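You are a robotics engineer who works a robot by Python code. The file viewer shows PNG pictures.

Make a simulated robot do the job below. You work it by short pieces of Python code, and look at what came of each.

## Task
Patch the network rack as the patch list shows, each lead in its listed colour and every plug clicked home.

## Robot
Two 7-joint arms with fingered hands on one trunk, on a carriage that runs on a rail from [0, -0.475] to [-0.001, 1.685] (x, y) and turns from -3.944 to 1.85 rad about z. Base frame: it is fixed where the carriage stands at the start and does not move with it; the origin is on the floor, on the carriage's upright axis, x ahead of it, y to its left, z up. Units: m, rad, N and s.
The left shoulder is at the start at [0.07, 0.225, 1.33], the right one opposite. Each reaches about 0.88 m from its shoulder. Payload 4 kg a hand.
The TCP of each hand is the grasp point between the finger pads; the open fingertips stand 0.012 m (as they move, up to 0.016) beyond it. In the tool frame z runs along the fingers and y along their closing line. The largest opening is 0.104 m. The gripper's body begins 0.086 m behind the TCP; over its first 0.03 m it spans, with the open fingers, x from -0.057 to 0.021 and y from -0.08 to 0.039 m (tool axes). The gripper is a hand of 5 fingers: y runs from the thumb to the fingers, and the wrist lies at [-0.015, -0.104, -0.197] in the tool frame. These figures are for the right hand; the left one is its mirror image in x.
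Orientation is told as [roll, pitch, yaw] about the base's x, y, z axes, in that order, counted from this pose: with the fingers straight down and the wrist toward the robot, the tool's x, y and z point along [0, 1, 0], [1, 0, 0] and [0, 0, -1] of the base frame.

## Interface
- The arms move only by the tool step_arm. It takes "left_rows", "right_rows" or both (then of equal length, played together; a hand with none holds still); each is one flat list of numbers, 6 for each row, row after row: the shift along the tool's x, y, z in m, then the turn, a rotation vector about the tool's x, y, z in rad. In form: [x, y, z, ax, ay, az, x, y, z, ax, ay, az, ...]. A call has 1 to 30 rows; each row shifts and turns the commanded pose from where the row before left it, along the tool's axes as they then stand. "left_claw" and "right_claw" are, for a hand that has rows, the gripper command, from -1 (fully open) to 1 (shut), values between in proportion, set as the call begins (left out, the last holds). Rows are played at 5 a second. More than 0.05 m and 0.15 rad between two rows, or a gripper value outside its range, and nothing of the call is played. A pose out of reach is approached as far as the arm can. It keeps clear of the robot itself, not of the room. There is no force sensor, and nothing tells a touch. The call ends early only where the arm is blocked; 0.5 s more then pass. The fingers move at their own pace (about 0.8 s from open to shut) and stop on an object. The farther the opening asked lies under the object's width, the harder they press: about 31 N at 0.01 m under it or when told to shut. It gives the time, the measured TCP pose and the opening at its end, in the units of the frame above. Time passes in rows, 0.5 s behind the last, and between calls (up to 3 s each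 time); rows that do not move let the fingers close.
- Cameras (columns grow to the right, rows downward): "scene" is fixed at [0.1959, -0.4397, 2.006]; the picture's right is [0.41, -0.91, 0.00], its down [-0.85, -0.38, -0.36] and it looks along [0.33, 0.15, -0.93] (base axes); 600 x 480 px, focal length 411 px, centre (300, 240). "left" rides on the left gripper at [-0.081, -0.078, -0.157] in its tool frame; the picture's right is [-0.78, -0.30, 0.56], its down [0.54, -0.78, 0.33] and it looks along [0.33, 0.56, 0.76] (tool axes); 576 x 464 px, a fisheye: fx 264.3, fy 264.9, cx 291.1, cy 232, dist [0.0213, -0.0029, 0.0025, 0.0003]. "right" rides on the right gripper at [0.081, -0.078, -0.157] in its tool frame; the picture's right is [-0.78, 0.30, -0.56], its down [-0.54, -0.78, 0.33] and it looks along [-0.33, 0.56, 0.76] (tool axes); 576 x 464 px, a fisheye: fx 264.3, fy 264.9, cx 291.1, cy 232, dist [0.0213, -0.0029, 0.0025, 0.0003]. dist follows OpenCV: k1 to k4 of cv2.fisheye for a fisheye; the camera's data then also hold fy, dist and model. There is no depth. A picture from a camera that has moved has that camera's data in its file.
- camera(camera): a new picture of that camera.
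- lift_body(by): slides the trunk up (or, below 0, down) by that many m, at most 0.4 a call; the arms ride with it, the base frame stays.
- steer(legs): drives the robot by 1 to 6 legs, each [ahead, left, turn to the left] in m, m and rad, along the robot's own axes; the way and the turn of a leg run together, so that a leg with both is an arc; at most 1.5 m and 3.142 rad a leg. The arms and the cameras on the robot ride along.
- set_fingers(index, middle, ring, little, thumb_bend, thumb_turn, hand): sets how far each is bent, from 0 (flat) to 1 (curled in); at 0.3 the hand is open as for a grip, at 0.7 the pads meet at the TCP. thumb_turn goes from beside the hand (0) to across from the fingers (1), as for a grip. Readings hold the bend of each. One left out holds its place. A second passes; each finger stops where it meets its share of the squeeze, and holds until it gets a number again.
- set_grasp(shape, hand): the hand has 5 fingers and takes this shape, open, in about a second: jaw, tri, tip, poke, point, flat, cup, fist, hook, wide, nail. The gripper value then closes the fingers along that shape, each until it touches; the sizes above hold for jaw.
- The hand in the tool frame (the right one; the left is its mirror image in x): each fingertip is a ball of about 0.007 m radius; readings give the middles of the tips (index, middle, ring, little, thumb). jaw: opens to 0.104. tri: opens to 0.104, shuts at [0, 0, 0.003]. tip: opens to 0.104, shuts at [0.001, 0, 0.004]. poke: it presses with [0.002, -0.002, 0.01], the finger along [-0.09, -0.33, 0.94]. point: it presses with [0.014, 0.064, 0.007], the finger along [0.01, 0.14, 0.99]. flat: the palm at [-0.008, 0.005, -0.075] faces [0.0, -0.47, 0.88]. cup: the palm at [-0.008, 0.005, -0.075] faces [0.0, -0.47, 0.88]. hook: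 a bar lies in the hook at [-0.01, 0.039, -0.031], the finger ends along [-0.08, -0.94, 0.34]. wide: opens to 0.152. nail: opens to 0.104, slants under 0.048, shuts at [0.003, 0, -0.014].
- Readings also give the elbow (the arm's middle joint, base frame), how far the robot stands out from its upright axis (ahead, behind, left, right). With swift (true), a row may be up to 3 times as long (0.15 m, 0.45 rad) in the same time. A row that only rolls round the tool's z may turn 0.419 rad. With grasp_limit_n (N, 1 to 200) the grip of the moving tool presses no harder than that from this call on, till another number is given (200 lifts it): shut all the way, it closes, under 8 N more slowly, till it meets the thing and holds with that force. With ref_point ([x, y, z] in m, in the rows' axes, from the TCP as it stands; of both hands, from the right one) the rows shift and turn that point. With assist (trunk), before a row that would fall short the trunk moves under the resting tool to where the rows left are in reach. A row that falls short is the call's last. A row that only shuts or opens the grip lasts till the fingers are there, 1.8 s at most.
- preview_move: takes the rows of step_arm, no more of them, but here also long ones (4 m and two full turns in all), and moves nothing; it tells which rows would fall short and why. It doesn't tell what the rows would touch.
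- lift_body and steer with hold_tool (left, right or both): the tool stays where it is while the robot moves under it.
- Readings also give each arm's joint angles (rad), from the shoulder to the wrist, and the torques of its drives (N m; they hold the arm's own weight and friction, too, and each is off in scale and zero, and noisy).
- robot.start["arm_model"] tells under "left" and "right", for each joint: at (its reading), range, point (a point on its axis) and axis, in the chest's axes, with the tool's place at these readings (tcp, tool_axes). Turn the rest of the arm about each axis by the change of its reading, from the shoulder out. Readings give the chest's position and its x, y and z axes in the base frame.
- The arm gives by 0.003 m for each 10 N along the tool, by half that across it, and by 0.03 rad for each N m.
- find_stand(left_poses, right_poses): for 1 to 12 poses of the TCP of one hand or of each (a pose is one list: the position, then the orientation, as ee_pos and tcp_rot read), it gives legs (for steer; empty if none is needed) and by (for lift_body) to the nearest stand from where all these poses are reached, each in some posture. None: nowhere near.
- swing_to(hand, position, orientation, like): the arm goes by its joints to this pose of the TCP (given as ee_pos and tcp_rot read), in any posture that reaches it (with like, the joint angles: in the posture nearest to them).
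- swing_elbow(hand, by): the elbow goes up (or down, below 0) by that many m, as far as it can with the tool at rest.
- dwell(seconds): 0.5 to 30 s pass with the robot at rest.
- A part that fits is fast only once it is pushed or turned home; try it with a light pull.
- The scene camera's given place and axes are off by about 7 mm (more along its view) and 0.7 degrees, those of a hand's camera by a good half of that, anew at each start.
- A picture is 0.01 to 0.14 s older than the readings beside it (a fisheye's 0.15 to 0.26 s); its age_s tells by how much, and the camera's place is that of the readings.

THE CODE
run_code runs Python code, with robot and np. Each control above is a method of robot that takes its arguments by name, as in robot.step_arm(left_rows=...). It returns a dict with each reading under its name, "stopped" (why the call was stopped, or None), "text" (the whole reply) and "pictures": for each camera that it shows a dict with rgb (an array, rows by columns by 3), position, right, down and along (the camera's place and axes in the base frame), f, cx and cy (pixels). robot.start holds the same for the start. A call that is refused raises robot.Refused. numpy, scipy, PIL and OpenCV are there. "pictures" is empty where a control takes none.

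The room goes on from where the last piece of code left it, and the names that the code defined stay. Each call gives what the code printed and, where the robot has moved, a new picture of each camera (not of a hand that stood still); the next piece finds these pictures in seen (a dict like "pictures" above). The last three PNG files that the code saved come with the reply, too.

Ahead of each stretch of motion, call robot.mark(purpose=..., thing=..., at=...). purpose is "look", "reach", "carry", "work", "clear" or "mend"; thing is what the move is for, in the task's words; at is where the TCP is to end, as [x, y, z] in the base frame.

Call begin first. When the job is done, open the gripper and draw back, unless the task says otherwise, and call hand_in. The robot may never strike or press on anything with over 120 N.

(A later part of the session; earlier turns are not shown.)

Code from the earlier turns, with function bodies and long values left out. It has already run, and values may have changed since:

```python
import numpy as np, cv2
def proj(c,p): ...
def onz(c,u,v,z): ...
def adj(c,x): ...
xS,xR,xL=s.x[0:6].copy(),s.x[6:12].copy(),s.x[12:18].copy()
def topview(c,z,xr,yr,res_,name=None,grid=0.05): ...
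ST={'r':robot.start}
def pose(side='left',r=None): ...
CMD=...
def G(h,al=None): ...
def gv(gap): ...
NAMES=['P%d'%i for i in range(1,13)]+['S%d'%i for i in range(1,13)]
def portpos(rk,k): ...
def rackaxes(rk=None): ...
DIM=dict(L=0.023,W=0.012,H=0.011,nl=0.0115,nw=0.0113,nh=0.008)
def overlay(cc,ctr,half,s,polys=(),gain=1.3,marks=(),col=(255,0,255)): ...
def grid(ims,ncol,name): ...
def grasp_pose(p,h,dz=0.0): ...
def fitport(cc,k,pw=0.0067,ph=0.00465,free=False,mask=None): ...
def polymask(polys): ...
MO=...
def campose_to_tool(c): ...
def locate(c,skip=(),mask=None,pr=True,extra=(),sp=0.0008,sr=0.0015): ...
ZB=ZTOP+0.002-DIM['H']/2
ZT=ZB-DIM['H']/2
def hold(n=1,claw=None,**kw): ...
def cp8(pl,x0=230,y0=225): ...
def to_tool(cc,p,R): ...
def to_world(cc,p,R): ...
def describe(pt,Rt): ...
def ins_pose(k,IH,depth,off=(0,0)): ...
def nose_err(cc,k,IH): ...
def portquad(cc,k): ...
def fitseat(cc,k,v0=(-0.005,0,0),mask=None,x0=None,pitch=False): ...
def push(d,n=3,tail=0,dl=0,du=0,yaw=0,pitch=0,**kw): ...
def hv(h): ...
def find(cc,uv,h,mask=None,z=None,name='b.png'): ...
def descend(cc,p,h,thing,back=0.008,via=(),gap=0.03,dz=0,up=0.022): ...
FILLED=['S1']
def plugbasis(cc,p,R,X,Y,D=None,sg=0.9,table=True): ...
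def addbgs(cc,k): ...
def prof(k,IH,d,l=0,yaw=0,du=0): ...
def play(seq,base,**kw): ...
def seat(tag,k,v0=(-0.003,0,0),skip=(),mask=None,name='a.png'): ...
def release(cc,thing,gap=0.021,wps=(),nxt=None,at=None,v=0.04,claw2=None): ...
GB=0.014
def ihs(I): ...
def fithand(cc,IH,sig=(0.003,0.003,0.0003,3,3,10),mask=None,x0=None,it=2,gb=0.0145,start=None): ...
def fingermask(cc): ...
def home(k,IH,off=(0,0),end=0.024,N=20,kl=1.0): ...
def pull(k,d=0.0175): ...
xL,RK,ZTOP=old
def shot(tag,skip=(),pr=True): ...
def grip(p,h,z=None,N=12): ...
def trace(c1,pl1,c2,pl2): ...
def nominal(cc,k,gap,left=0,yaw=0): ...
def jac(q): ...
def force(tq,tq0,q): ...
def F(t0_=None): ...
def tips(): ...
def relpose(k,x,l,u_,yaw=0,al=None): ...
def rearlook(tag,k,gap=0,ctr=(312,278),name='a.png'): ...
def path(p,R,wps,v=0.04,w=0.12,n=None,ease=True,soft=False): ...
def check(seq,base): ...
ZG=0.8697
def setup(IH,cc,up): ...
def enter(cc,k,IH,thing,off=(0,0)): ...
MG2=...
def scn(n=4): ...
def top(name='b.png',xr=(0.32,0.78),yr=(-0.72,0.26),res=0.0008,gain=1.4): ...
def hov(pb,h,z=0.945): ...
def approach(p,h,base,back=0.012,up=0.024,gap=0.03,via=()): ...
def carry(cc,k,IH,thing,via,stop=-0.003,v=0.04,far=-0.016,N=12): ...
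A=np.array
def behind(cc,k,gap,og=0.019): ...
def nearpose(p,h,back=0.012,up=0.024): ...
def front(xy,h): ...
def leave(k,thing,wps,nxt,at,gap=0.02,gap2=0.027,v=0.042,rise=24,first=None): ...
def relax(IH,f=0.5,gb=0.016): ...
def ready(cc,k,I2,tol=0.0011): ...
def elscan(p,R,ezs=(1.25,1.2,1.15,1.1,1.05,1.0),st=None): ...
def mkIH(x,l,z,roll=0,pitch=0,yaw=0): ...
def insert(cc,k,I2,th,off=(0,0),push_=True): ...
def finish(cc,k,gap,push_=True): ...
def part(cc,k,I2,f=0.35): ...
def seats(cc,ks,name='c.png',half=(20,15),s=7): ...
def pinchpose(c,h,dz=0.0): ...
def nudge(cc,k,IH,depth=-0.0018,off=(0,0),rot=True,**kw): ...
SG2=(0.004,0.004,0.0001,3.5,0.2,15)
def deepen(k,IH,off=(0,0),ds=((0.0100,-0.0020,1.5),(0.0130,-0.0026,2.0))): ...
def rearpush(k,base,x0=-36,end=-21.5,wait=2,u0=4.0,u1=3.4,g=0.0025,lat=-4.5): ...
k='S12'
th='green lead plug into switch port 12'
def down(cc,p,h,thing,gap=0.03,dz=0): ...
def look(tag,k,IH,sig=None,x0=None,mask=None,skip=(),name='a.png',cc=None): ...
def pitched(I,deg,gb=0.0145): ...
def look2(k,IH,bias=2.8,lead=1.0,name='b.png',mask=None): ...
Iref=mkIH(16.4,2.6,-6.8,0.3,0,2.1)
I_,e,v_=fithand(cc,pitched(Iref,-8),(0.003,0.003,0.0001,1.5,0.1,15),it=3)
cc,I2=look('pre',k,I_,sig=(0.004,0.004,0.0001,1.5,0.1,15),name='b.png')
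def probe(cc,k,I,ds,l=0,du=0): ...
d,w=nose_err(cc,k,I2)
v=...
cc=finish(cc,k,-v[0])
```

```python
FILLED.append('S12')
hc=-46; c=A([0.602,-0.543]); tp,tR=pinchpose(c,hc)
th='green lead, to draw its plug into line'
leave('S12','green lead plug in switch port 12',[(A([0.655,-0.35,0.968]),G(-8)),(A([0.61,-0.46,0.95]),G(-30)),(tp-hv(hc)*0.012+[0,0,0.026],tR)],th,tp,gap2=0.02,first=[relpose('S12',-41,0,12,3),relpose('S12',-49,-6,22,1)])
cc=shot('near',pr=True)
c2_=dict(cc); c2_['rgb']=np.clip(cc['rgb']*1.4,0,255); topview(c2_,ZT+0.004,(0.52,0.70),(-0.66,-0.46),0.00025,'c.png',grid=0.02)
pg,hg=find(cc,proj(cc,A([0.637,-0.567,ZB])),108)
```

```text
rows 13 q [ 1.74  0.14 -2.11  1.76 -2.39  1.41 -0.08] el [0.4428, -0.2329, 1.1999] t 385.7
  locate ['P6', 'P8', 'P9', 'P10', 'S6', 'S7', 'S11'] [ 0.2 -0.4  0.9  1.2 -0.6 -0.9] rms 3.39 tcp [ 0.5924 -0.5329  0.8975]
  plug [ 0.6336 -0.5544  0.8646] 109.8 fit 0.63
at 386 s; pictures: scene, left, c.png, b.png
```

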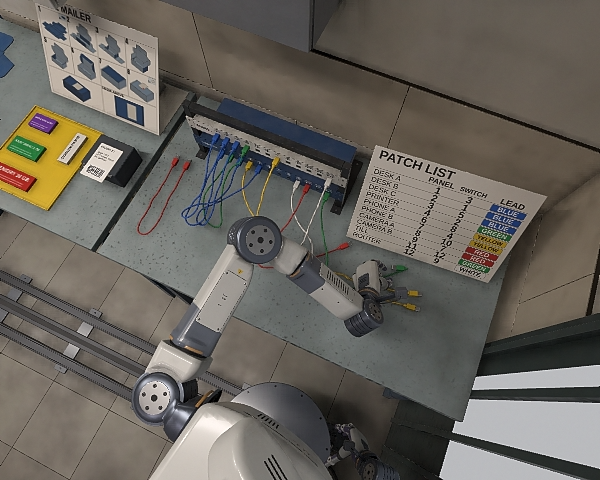

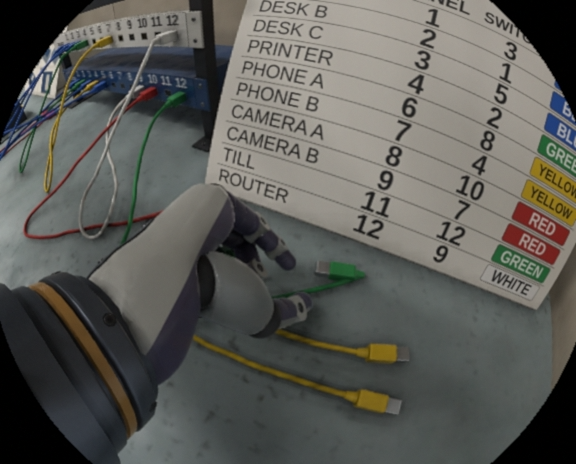

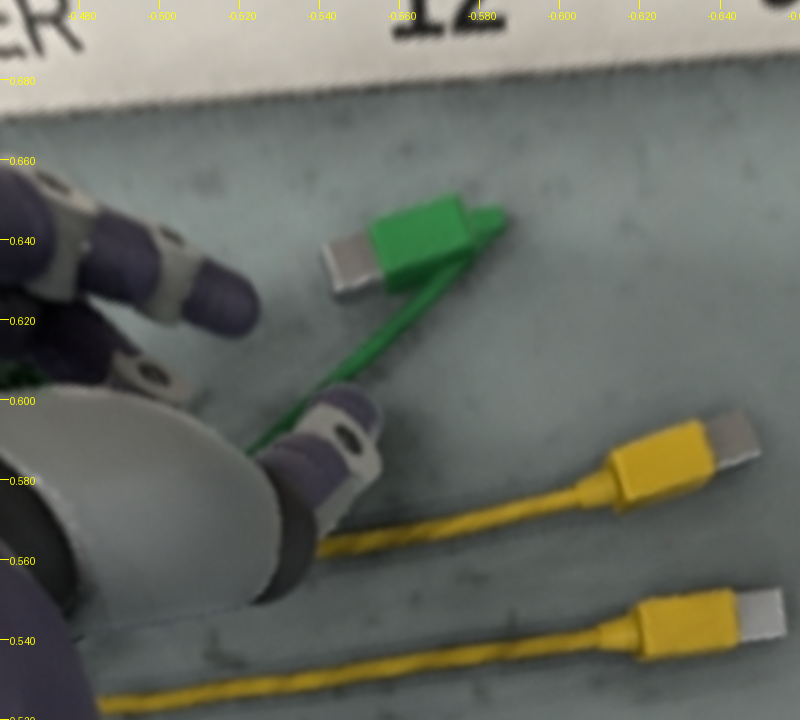

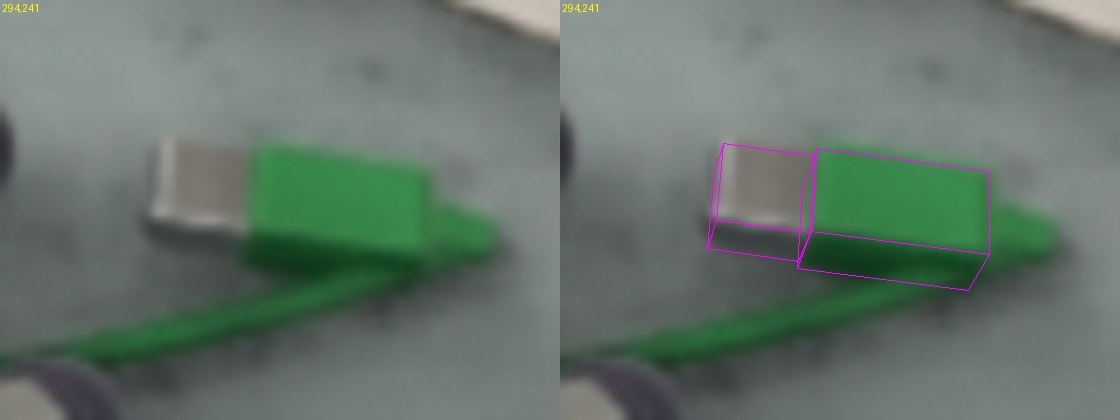

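```python
c=A([0.6005,-0.5395]); hc=-46
down(cc,np.r_[c+hv(hc)[:2]*GB,ZB],hc,th,gap=0.018,dz=0.0)
hold(3,1.0,grasp_limit_n=12)
cc=shot('shut',skip=('P6','S6','S7'),pr=False); grid([overlay(cc,(310,280),(60,40),5,gain=1.6)],1,'a.png')
p0,R0_=CMD['left']; dv=hv(130)
robot.mark(purpose='work',thing=th,at=[float(a) for a in p0+dv*0.11+[0,0,0.008]])
seq=path(p0,R0_,[(p0+dv*0.025+[0,0,0.005],R0_),(p0+dv*0.11+[0,0,0.008],R0_)],v=0.02,w=0.1,soft=True); seq+=[seq[-1]]
check(seq,(p0,R0_)); play(seq,(p0,R0_))
cc=shot('drag',skip=('P6','S6','S7'),pr=False)
```

```text
down: err [-1.8  1.5  2.6] [-4. -7.  0.] q [ 1.68  0.12 -2.14  1.71 -2.45  1.38 -0.06] gap 0.0174
  gap 0.0 tips [-0.0017, 0.004, 0.0046] [-0.003, -0.0063, 0.0041] tq [14.61, 1.25, 3.18, -1.48, -0.06, 0.5, -0.28] t 388.1
at 391 s; pictures: scene, left, a.png
```

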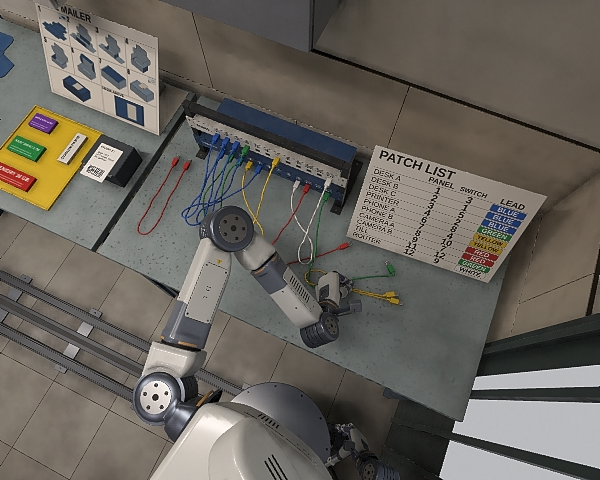

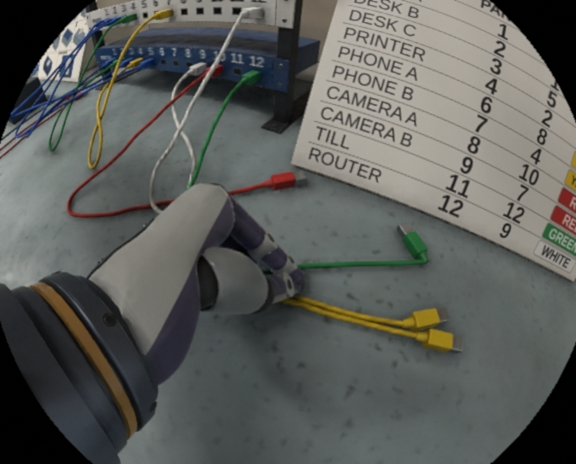

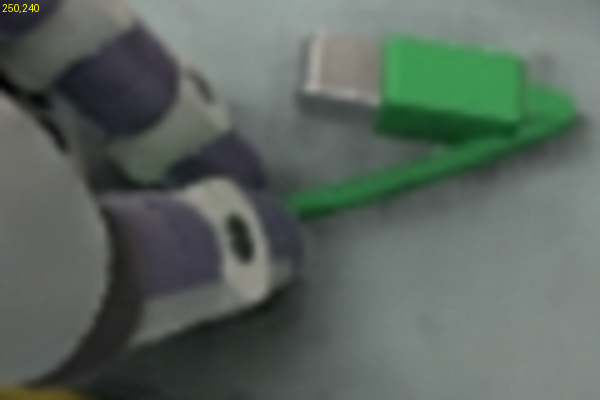

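```python
print(ST['r']['left_finger_gap'],tips(),pose()[0])
c2_=dict(cc); c2_['rgb']=np.clip(cc['rgb']*1.4,0,255); topview(c2_,ZT+0.004,(0.48,0.70),(-0.66,-0.40),0.0003,'c.png',grid=0.02)
sc=top('b.png',xr=(0.36,0.74),yr=(-0.72,-0.1),res=0.0006)
grid([overlay(cc,(295,280),(40,30),9,gain=1.7)],1,'a.png')
```

```text
0.0 (array([-2.5,  1.8,  4. ]), array([ 3.6, -2. ,  2.6])) [ 0.5282 -0.4527  0.878 ]
at 394 s; pictures: c.png, b.png, a.png
```

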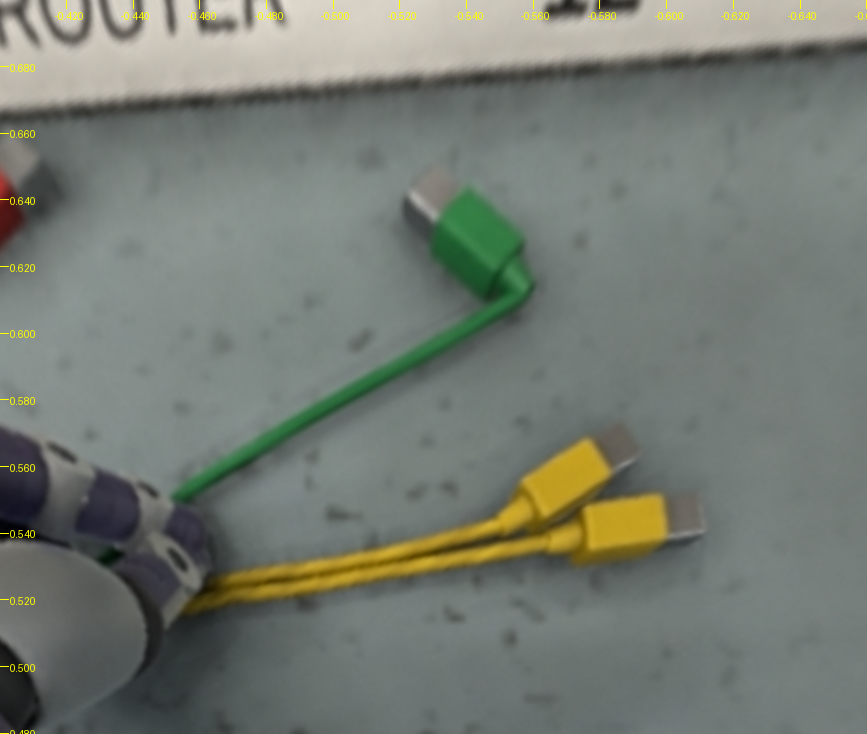

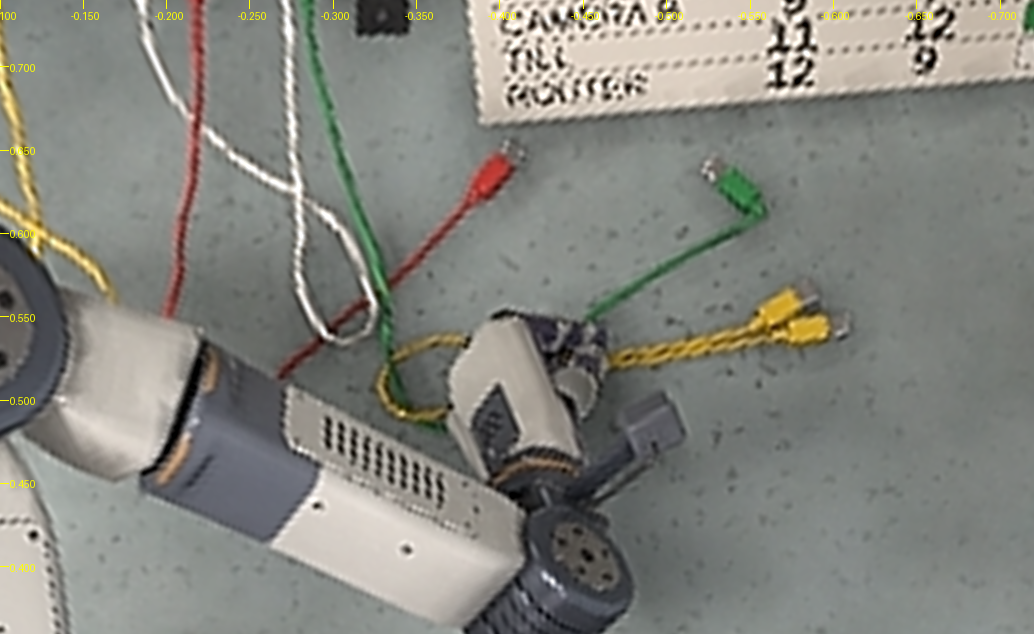

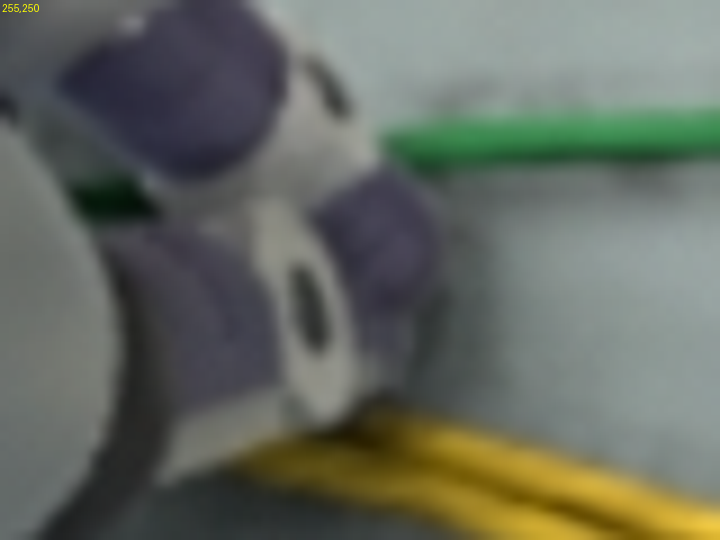

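```python
q1=onz(cc,340,265,ZT+0.003); q2=onz(cc,400,263,ZT+0.004); print(q1,q2)
hc=float(np.degrees(np.arctan2(*(q2-q1)[[1,0]]))); c=A([0.5865,-0.5135]); nrm=hv(hc+90)[:2]; c=c-nrm*((c-q1[:2])@nrm); print(hc,c)
tp,tR=pinchpose(c,hc,0.0)
robot.mark(purpose='mend',thing=th,at=[float(a) for a in tp])
p0,R0_=cc['tool']
seq=[(p0+[0,0,0.003],R0_)]+path(p0+[0,0,0.003],R0_,[(p0+[0.012,-0.012,0.014],G(-50)),(tp-hv(hc)*0.008+[0,0,0.014],tR),(tp+[0,0,0.004],tR),(tp,tR)],v=0.025,w=0.1)
check(seq,(p0,R0_)); play(seq,(p0,R0_),left_claw=gv(0.018))
hold(3,gv(0.001),grasp_limit_n=8)
dv=hv(hc+180); seq=path(tp,tR,[(tp+dv*0.042+[0,0,0.0012],tR)],v=0.014,soft=True); play(seq+[seq[-1]],CMD['left'])
cc=shot('drag',skip=('P6','S6','S7'),pr=True)
c2_=dict(cc); c2_['rgb']=np.clip(cc['rgb']*1.4,0,255); topview(c2_,ZT+0.004,(0.50,0.68),(-0.64,-0.42),0.0003,'c.png',grid=0.02);
```

```text
[ 0.56915585 -0.48329388  0.86253827] [ 0.59733896 -0.5331702   0.86353827]
-60.530945061553574 [ 0.58629089 -0.51361816]
  gap 0.0125 tips [-0.0028, 0.0048, 0.0008] [-0.0022, -0.0072, 0.0015] tq [13.63, 0.15, 3.05, 0.38, 0.25, 0.01, -0.35] t 396.6
  locate ['P8', 'P9', 'P10', 'S11'] [ 0.3  0.   1.2  0.5 -0.6 -1.3] rms 0.18 tcp [ 0.5639 -0.476   0.8701]
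at 398 s; pictures: scene, left, c.png
```

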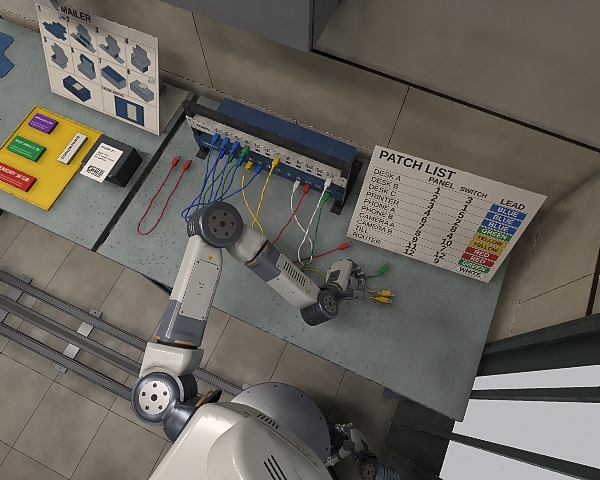

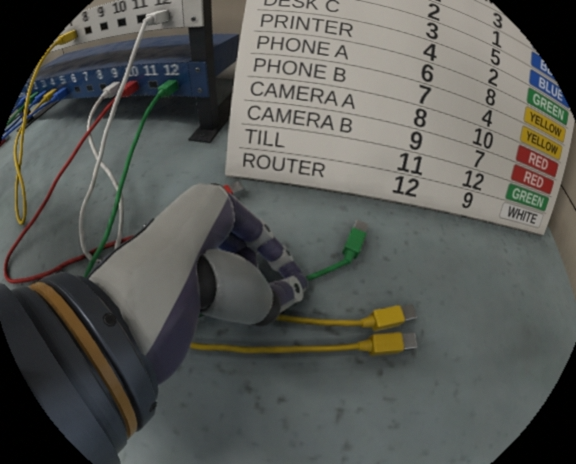

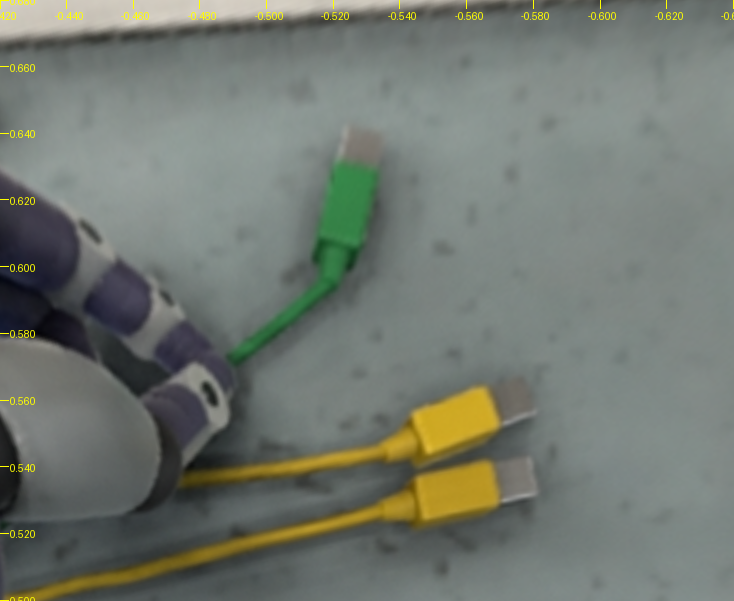

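```python
h=-10; p=front((0.617,-0.524),h); NP=nearpose(p,h)
robot.mark(purpose='reach',thing='green lead plug for panel port 11',at=[float(a) for a in np.r_[p[:2],ZG]])
p0,R0_=cc['tool']
seq=[(p0+[0,0,0.001],R0_),(p0+[0,0,0.004],R0_)]+path(p0+[0,0,0.004],R0_,[(p0+[0.006,-0.01,0.02],G(-48)),NP],v=0.03,w=0.13,soft=True); seq+=[seq[-1]]
check(seq,(p0,R0_)); r=play(seq,(p0,R0_),left_claw=gv(0.027)); print(np.round(r['left_joint angles'],2))
cc=shot('near',skip=('P6','S6','S7'),pr=True)
p,h=find(cc,proj(cc,p-hv(h)*0.0115),h)
```

```text
[ 1.52 -0.04 -1.88  1.39 -2.24  1.89  0.09]
  locate ['P8', 'P9', 'P10'] [ 0.4 -0.3 -0.8 -0.6  0.2 -4.4] rms 0.17 tcp [ 0.6006 -0.5191  0.8912]
  plug [ 0.6277 -0.5247  0.8646] -12.2 fit 0.55
at 401 s; pictures: scene, left, b.png
```

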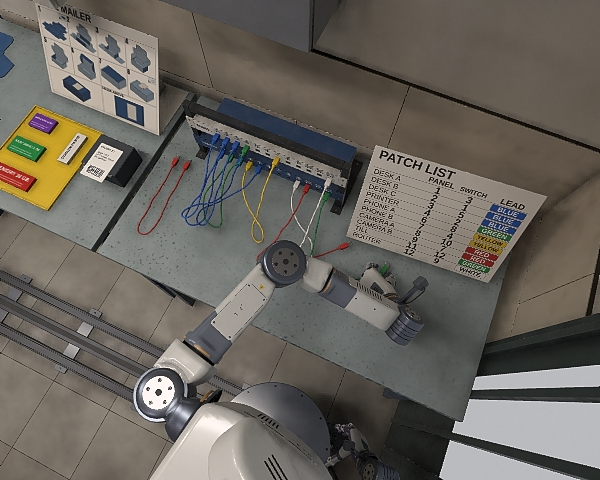

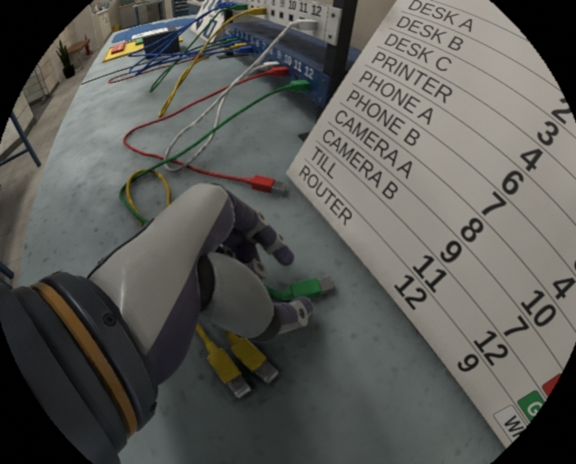

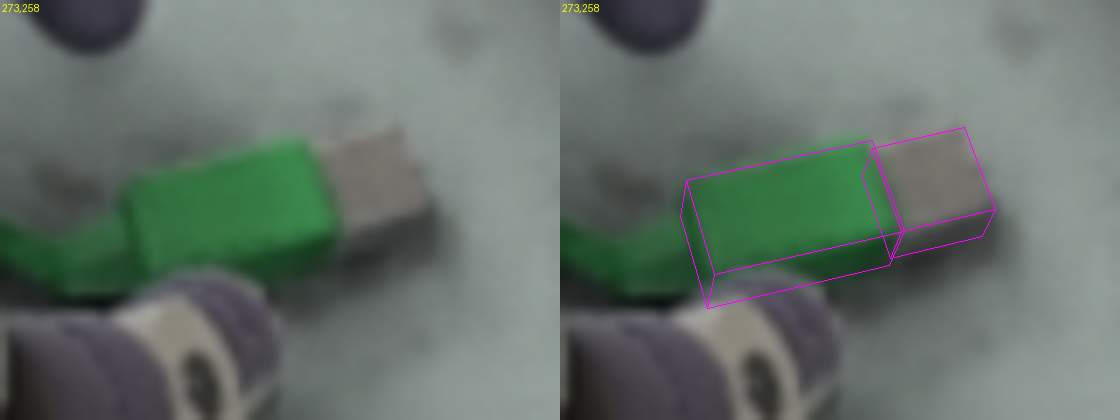

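```python
h=-11
down(cc,p-hv(h)*0.002,h,'green lead plug for panel port 11',gap=0.026,dz=-0.0002)
FILLED+=['P6','S6','S7']
cc,IH=grip(p,h,N=18)
for k_ in ['P6','S6','S7']: FILLED.remove(k_)
```

```text
down: err [1.  1.7 1.8] [ 1. -7.  5.] q [ 1.43 -0.03 -1.84  1.34 -2.36  1.88  0.04] gap 0.0253
  gap 0.0095 tips [-0.0016, 0.011, 0.0041] [-0.0025, -0.0116, 0.003] tq [15.23, -0.33, 4.1, 0.34, -0.01, 0.22, -0.24] t 403.6
  moved [0.5 1.2 0. ] -1.7 in hand [18.8  0.5 -7.1] [-0.1  0.3 -2.1] 0.59 tcp z 0.8716 ports 0
at 404 s; pictures: scene, left, a.png
```

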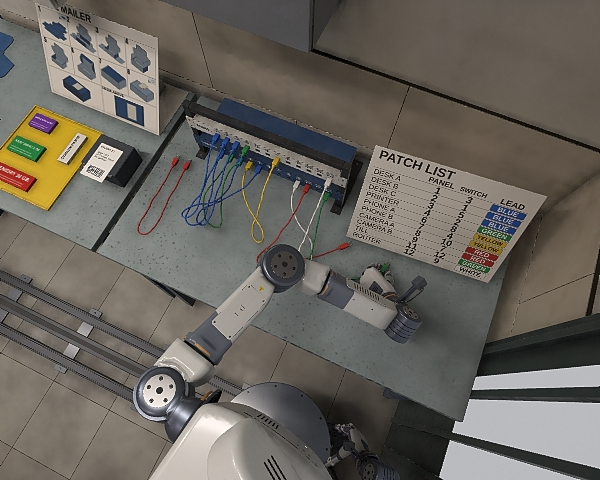

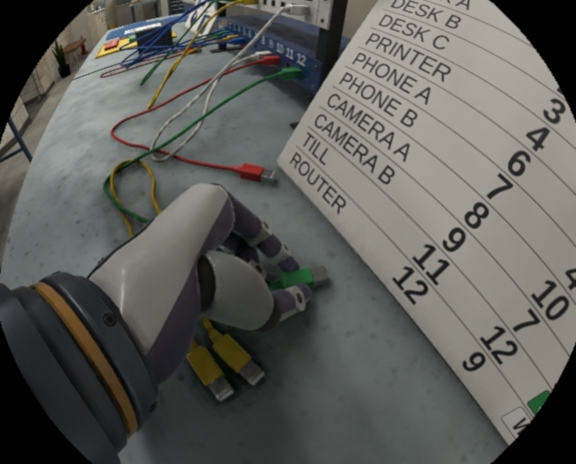

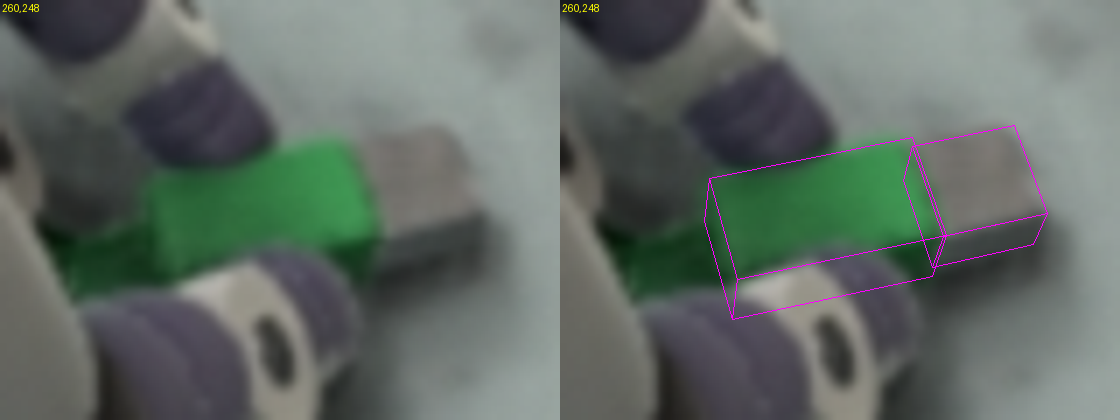

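```python
k='P11'; th='green lead plug into panel port 11'
IH=relax(IH,0.6,0.016)
carry(cc,k,IH,th,[(A([0.605,-0.495,0.915]),G(-9)),(A([0.622,-0.385,1.0]),G(-4)),(A([0.655,-0.298,1.046]),G(-1)),(A([0.684,-0.261,1.04]),G(0))],N=15,v=0.042,stop=-0.004)
cc,I2=look('pre',k,IH,sig=SG2,name='c.png')
if cc['dpitch']>-3:
    nudge(cc,k,I2)
    cc,I2=look('pre',k,I2,name='b.png',sig=SG2)
    if ready(cc,k,I2,0.0013) and cc['dpitch']>-3: cc,v=insert(cc,k,I2,th,off=part(cc,k,I2,0.25))
```

```text
carry rows 14 q [ 1.97  0.5  -2.12  1.6  -2.03  1.67 -0.09] gap 0.0099 t 406.6
  in hand [18.8  1.9 -7.1] [-2.1  0.4  4.6] fit 0.75 shift [ 0.1 -0.3  0. ] | free [18.8  1.9 -7.3] [-2.9  1.   4.8] | tips [-1.3 10.9  3.8] [ -1.9 -13.1   2.6] gap 0.0099
  nose (in,left,up) mm [-6.1  2.7  1. ] rot deg [-1.9 -0.4  6. ] free nose [-6.1  2.7  0.7] ports 4 t 406.6
  in hand [18.9  1.5 -7. ] [-3.6  0.3  3.8] fit 0.68 shift [-0.1 -0.2  0. ] | free [18.9  1.5 -7.1] [-4.2  0.5  3.9] | tips [-1.3 10.9  3.8] [ -1.9 -13.1   2.6] gap 0.01
  nose (in,left,up) mm [-0.7 -1.   0.7] rot deg [-1.8  0.4 -0.5] free nose [-0.7 -1.   0.6] ports 4 t 407.7
  seat P11 gap mm 8.5 left 0.2 yaw 1.4 fit 1.13
  tcp rel port [-25.8  -0.8   5.6] cmd [-24.5  -2.2   7. ] tq [-1.52, -0.12, 0.0] gap 0.0102
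  F [4.  0.1 1.7] (array([-1.4, 12.2,  4.3]), array([ -1.6, -11.7,   2.8]))
  seat P11 gap mm 5.9 left 0.1 yaw 1.6 fit 1.36
  tcp rel port [-22.6  -1.8   7.2] cmd [-18.8  -3.7   7. ] tq [-1.89, -0.71, 0.02] gap 0.0089
  F [ 7.4 -1.   1. ] (array([-1.4, 12.2,  4.3]), array([ -0.7, -10.8,   3.2]))
  tcp rel port [-40.7   0.4   2.7] cmd [-40.9   0.    4. ] F [-1.2  1.5  1.8] tips (array([-1.1, 16.4,  4.3]), array([ -1.4, -17.1,   2.8])) gap 0.0185 ports 4
  seat P11 gap mm 5.7 left 0.6 yaw -3.3 fit 1.33
  tcp rel port [-24.8  -3.4   6.9] cmd [-20.5  -4.5   3.4] F [ 6.3 -2.5  1. ] tips (array([-0.7, 12.8,  5.8]), array([  3.9, -10.8,   1.8])) gap 0.0019 ports 0
  seat P11 gap mm 2.7 left 0.0 yaw 9.9 fit 1.46
at 414 s; pictures: scene, left, c.png, b.png, a.png
```

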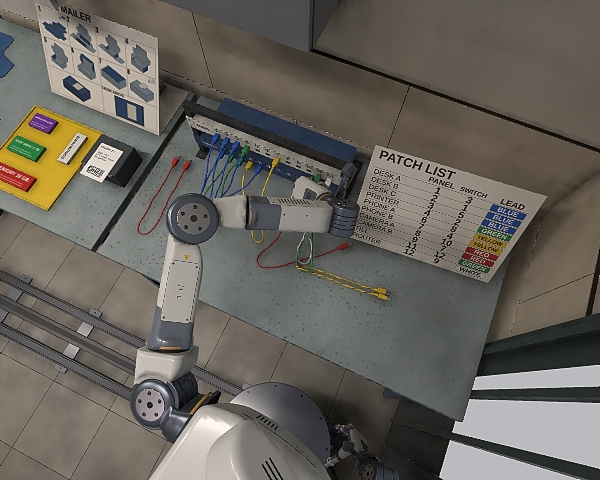

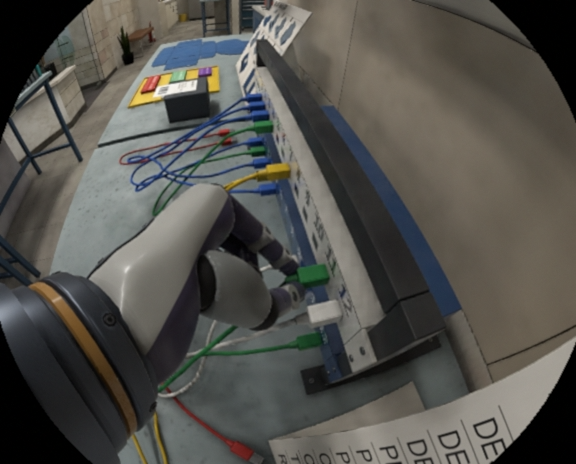

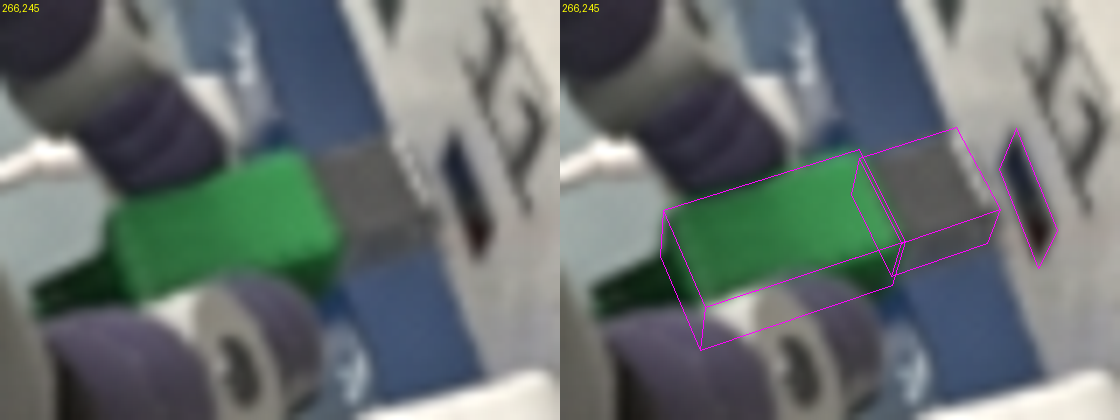

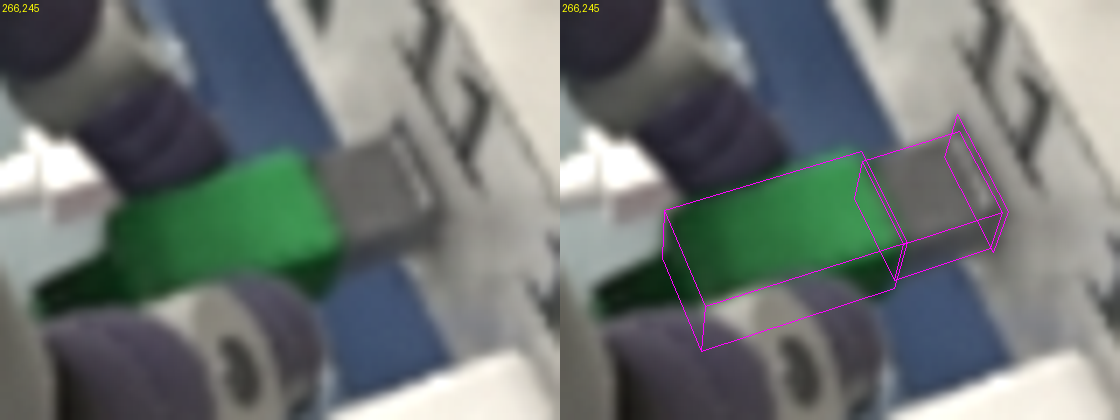

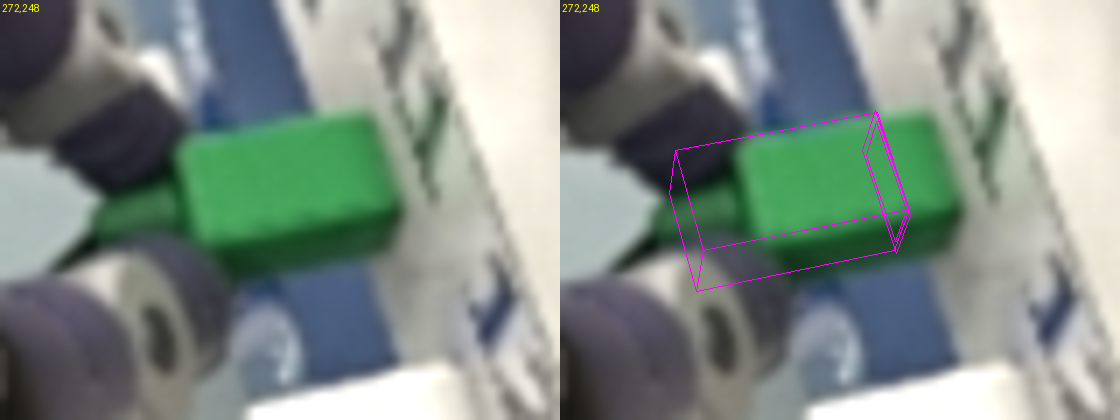

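```python
cc=rearlook('pushed',k,gap=0.0); addbgs(cc,k); fitseat(cc,k,(-0.001,0,0),mask=MG2)
sc=top('b.png',xr=(0.36,0.74),yr=(-0.72,-0.1),res=0.0006)
```

```text
tcp rel port [-24.8  -3.4   6.9] cmd [-20.5  -4.5   3.4] F [ 6.3 -2.5  1. ] tips (array([-0.7, 12.8,  5.8]), array([  3.9, -10.8,   1.8])) gap 0.0019 ports 0
  seat P11 gap mm -5.8 left -1.3 yaw -1.7 fit 0.81
at 414 s; pictures: a.png, b.png
```

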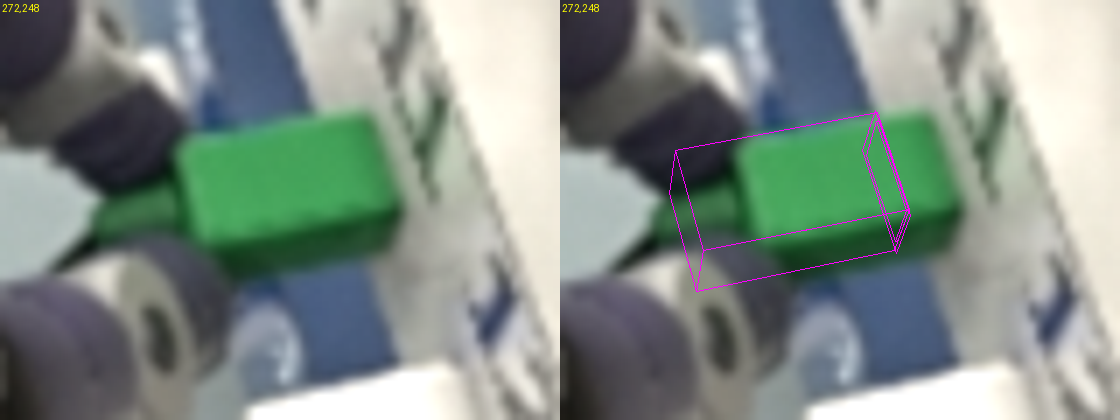

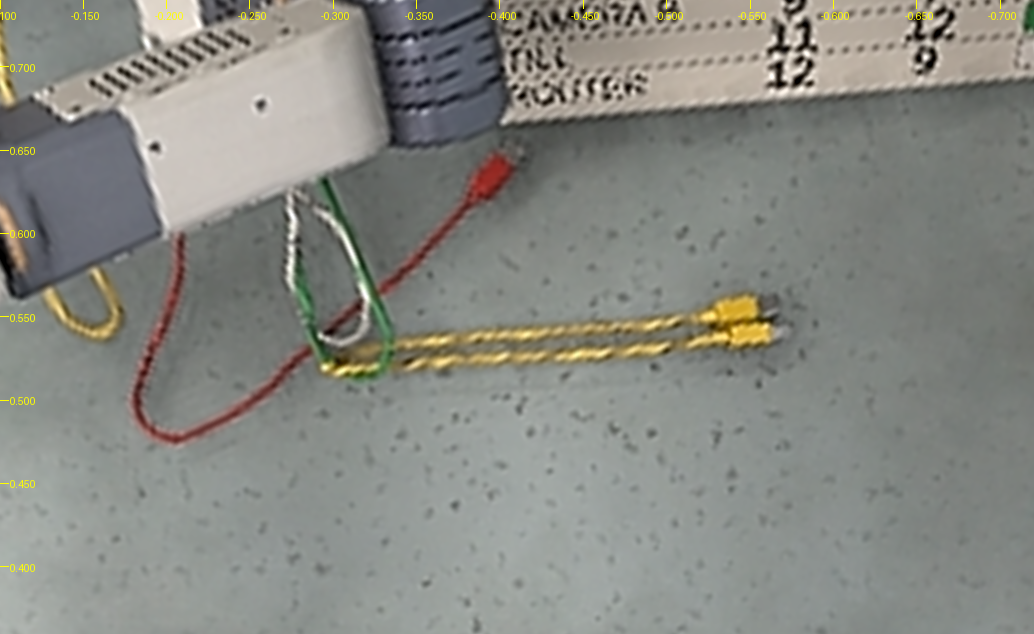

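```python
sc=scn(8)
s0=adj(dict(robot.start['pictures']['scene']),xS)
ims=[]
for P in [(0.735,-0.33,ZT),(0.735,0.135,ZT),(0.76,-0.32,1.06),(0.76,0.12,1.06)]:
    ctr=proj(sc,A(P)); ims+=[overlay(s0,ctr,(16,14),9,gain=2.2),overlay(sc,ctr,(16,14),9,gain=2.2)]
grid(ims,4,'a.png')
c_=shot('x',skip=(k,),pr=False)
im=overlay(c_,(300,240),(110,170),3,[portquad(c_,k_) for k_ in NAMES],gain=1.4); grid([im],1,'b.png')
print(ST['r']['left_joint torques'],ST['r']['left_joint angles'],ST['r']['robot x, y, heading'],ST['r']['chest position'])
```

```text
[19.26, -2.88, 6.42, -3.22, -1.7, -0.95, -0.05] [1.943, 0.466, -2.108, 1.511, -2.014, 1.676, -0.124] [0.0013, -0.4202, -0.161] [-0.0008, -0.4182, 1.1513]
at 414 s; pictures: a.png, b.png
```

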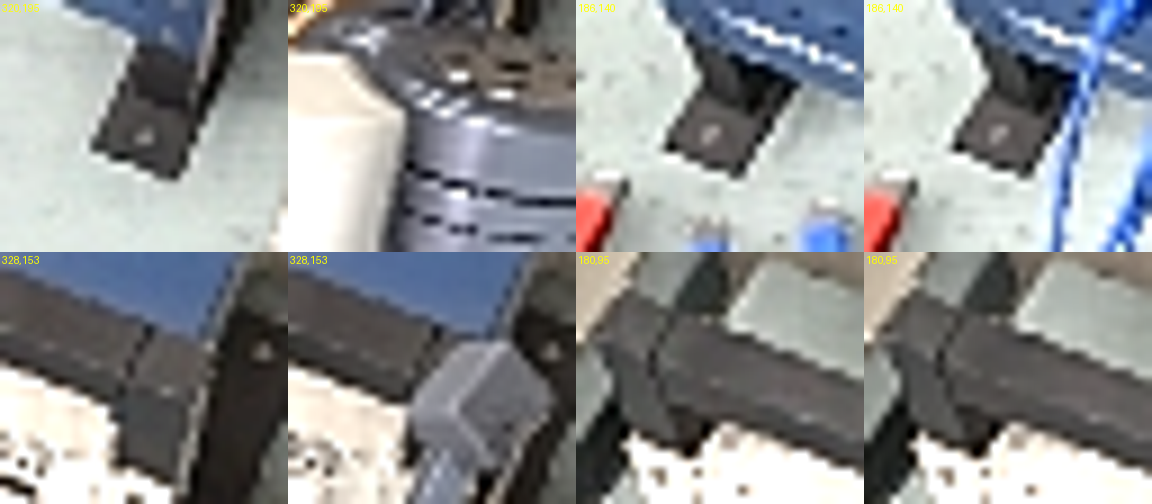

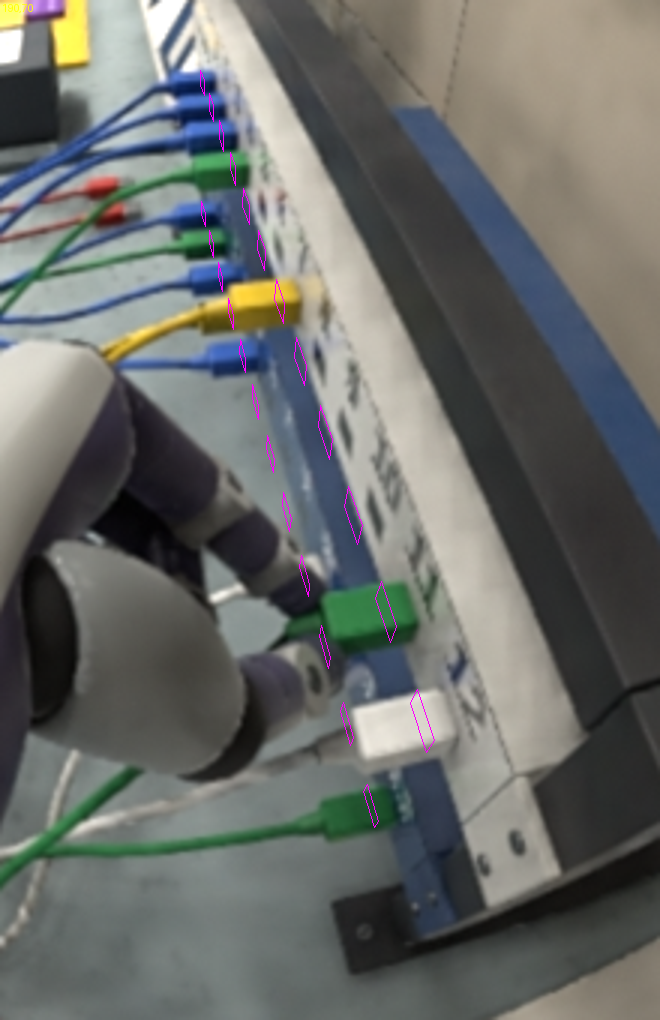

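```python
robot.mark(purpose='clear',thing='green lead plug in panel port 11',at=[float(a) for a in relpose(k,-39,0,8,3)[0]])
play([relpose(k,-26,-1.5,5,3),relpose(k,-33,0,5.5,3),relpose(k,-39,0,8,3),relpose(k,-39,0,8,3)],CMD['left'],left_claw=gv(0.02),grasp_limit_n=12)
cc=rearlook('rear',k,gap=0.0); addbgs(cc,k); v,w_=fitseat(cc,k,(-0.001,0,0),mask=MO)
topview(dict(scn(8),),ZB+0.003,(0.50,0.60),(-0.62,-0.48),0.00015,'c.png',grid=0.01);
```

```text
tcp rel port [-38.8   0.1   7.6] cmd [-39.   0.   8.] F [-1.4  1.4  1.6] tips (array([ 0.1, 18. ,  4.2]), array([  1.1, -18.3,   2.8])) gap 0.0203 ports 4
  seat P11 gap mm 0.4 left -0.1 yaw -1.8 fit 1.25
at 415 s; pictures: scene, left, a.png, c.png
```

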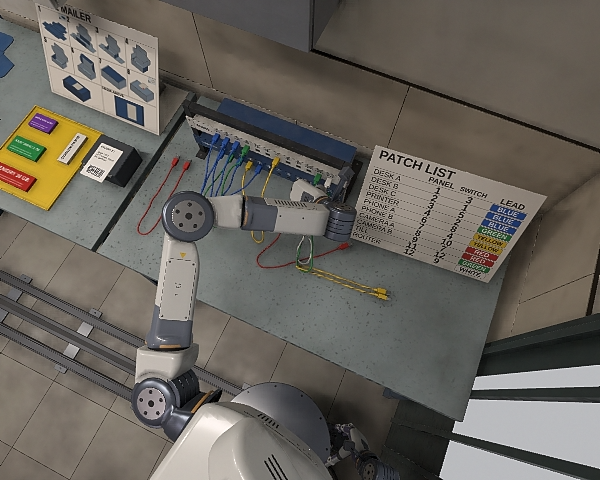

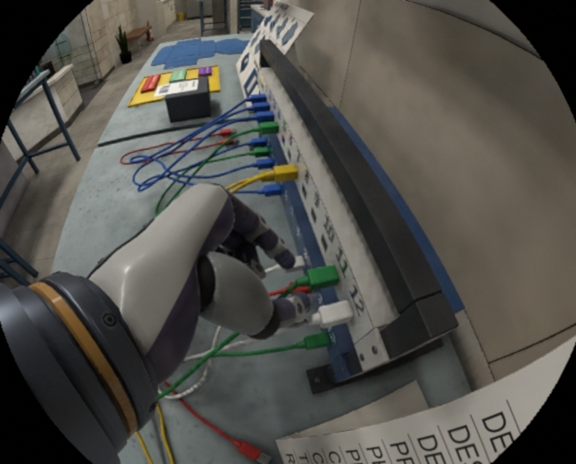

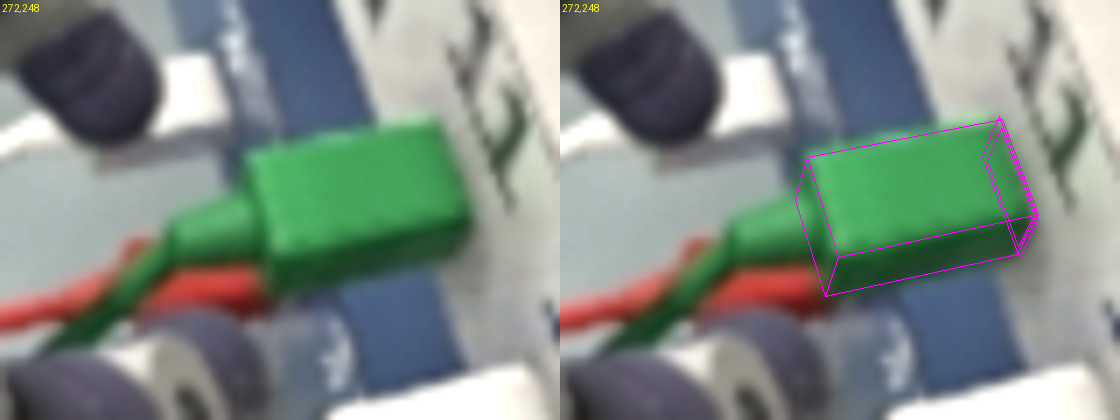

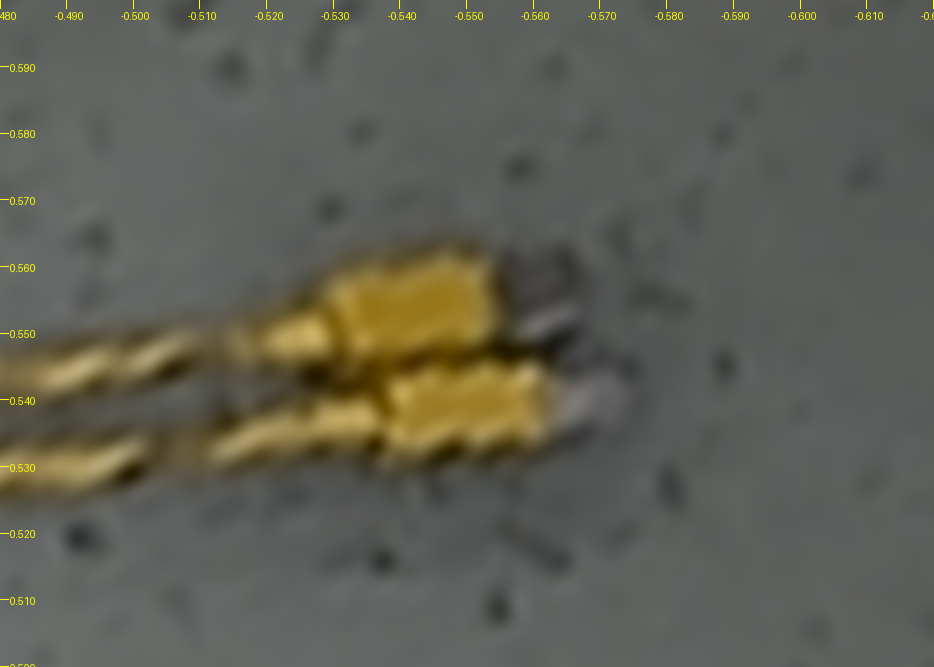

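```python
FILLED.append('P11')
h=-85; p=front((0.539,-0.550),h); NP=nearpose(p,h,back=0.03,up=0.028)
robot.mark(purpose='reach',thing='yellow lead plug for switch port 8',at=[float(a) for a in np.r_[p[:2],ZG]])
first=[relpose(k,-43,0,17,3),relpose(k,-49,-2,28,2)]
seq=first+path(*first[-1],[(A([0.66,-0.32,1.05]),G(-12)),(A([0.59,-0.44,1.0]),G(-50)),(A([0.542,-0.505,0.925]),G(-80)),NP],v=0.042,w=0.13,soft=True); seq+=[seq[-1]]
check(seq,CMD['left']); r=play(seq,CMD['left'],left_claw=gv(0.018)); print(len(seq),np.round(r['left_joint angles'],2),r['left_elbow'])
cc=shot('near',skip=('P6','S6','S7'),pr=True)
c2_=dict(cc); c2_['rgb']=np.clip(cc['rgb']*1.4,0,255); topview(c2_,ZB+0.004,(0.51,0.59),(-0.60,-0.48),0.00015,'c.png',grid=0.01)
grid([overlay(cc,proj(cc,A([0.546,-0.548,ZB])),(44,34),8,gain=1.5)],1,'a.png')
```

```text
18 [ 1.72  0.53 -2.11  2.05 -2.75  0.89 -0.5 ] [0.4286, -0.1014, 1.1863]
  locate ['S11'] [ 0.4  0.1  1.1  0.5 -0.8 -1. ] rms 0.71 tcp [ 0.5351 -0.5149  0.8996]
at 419 s; pictures: scene, left, c.png, a.png
```

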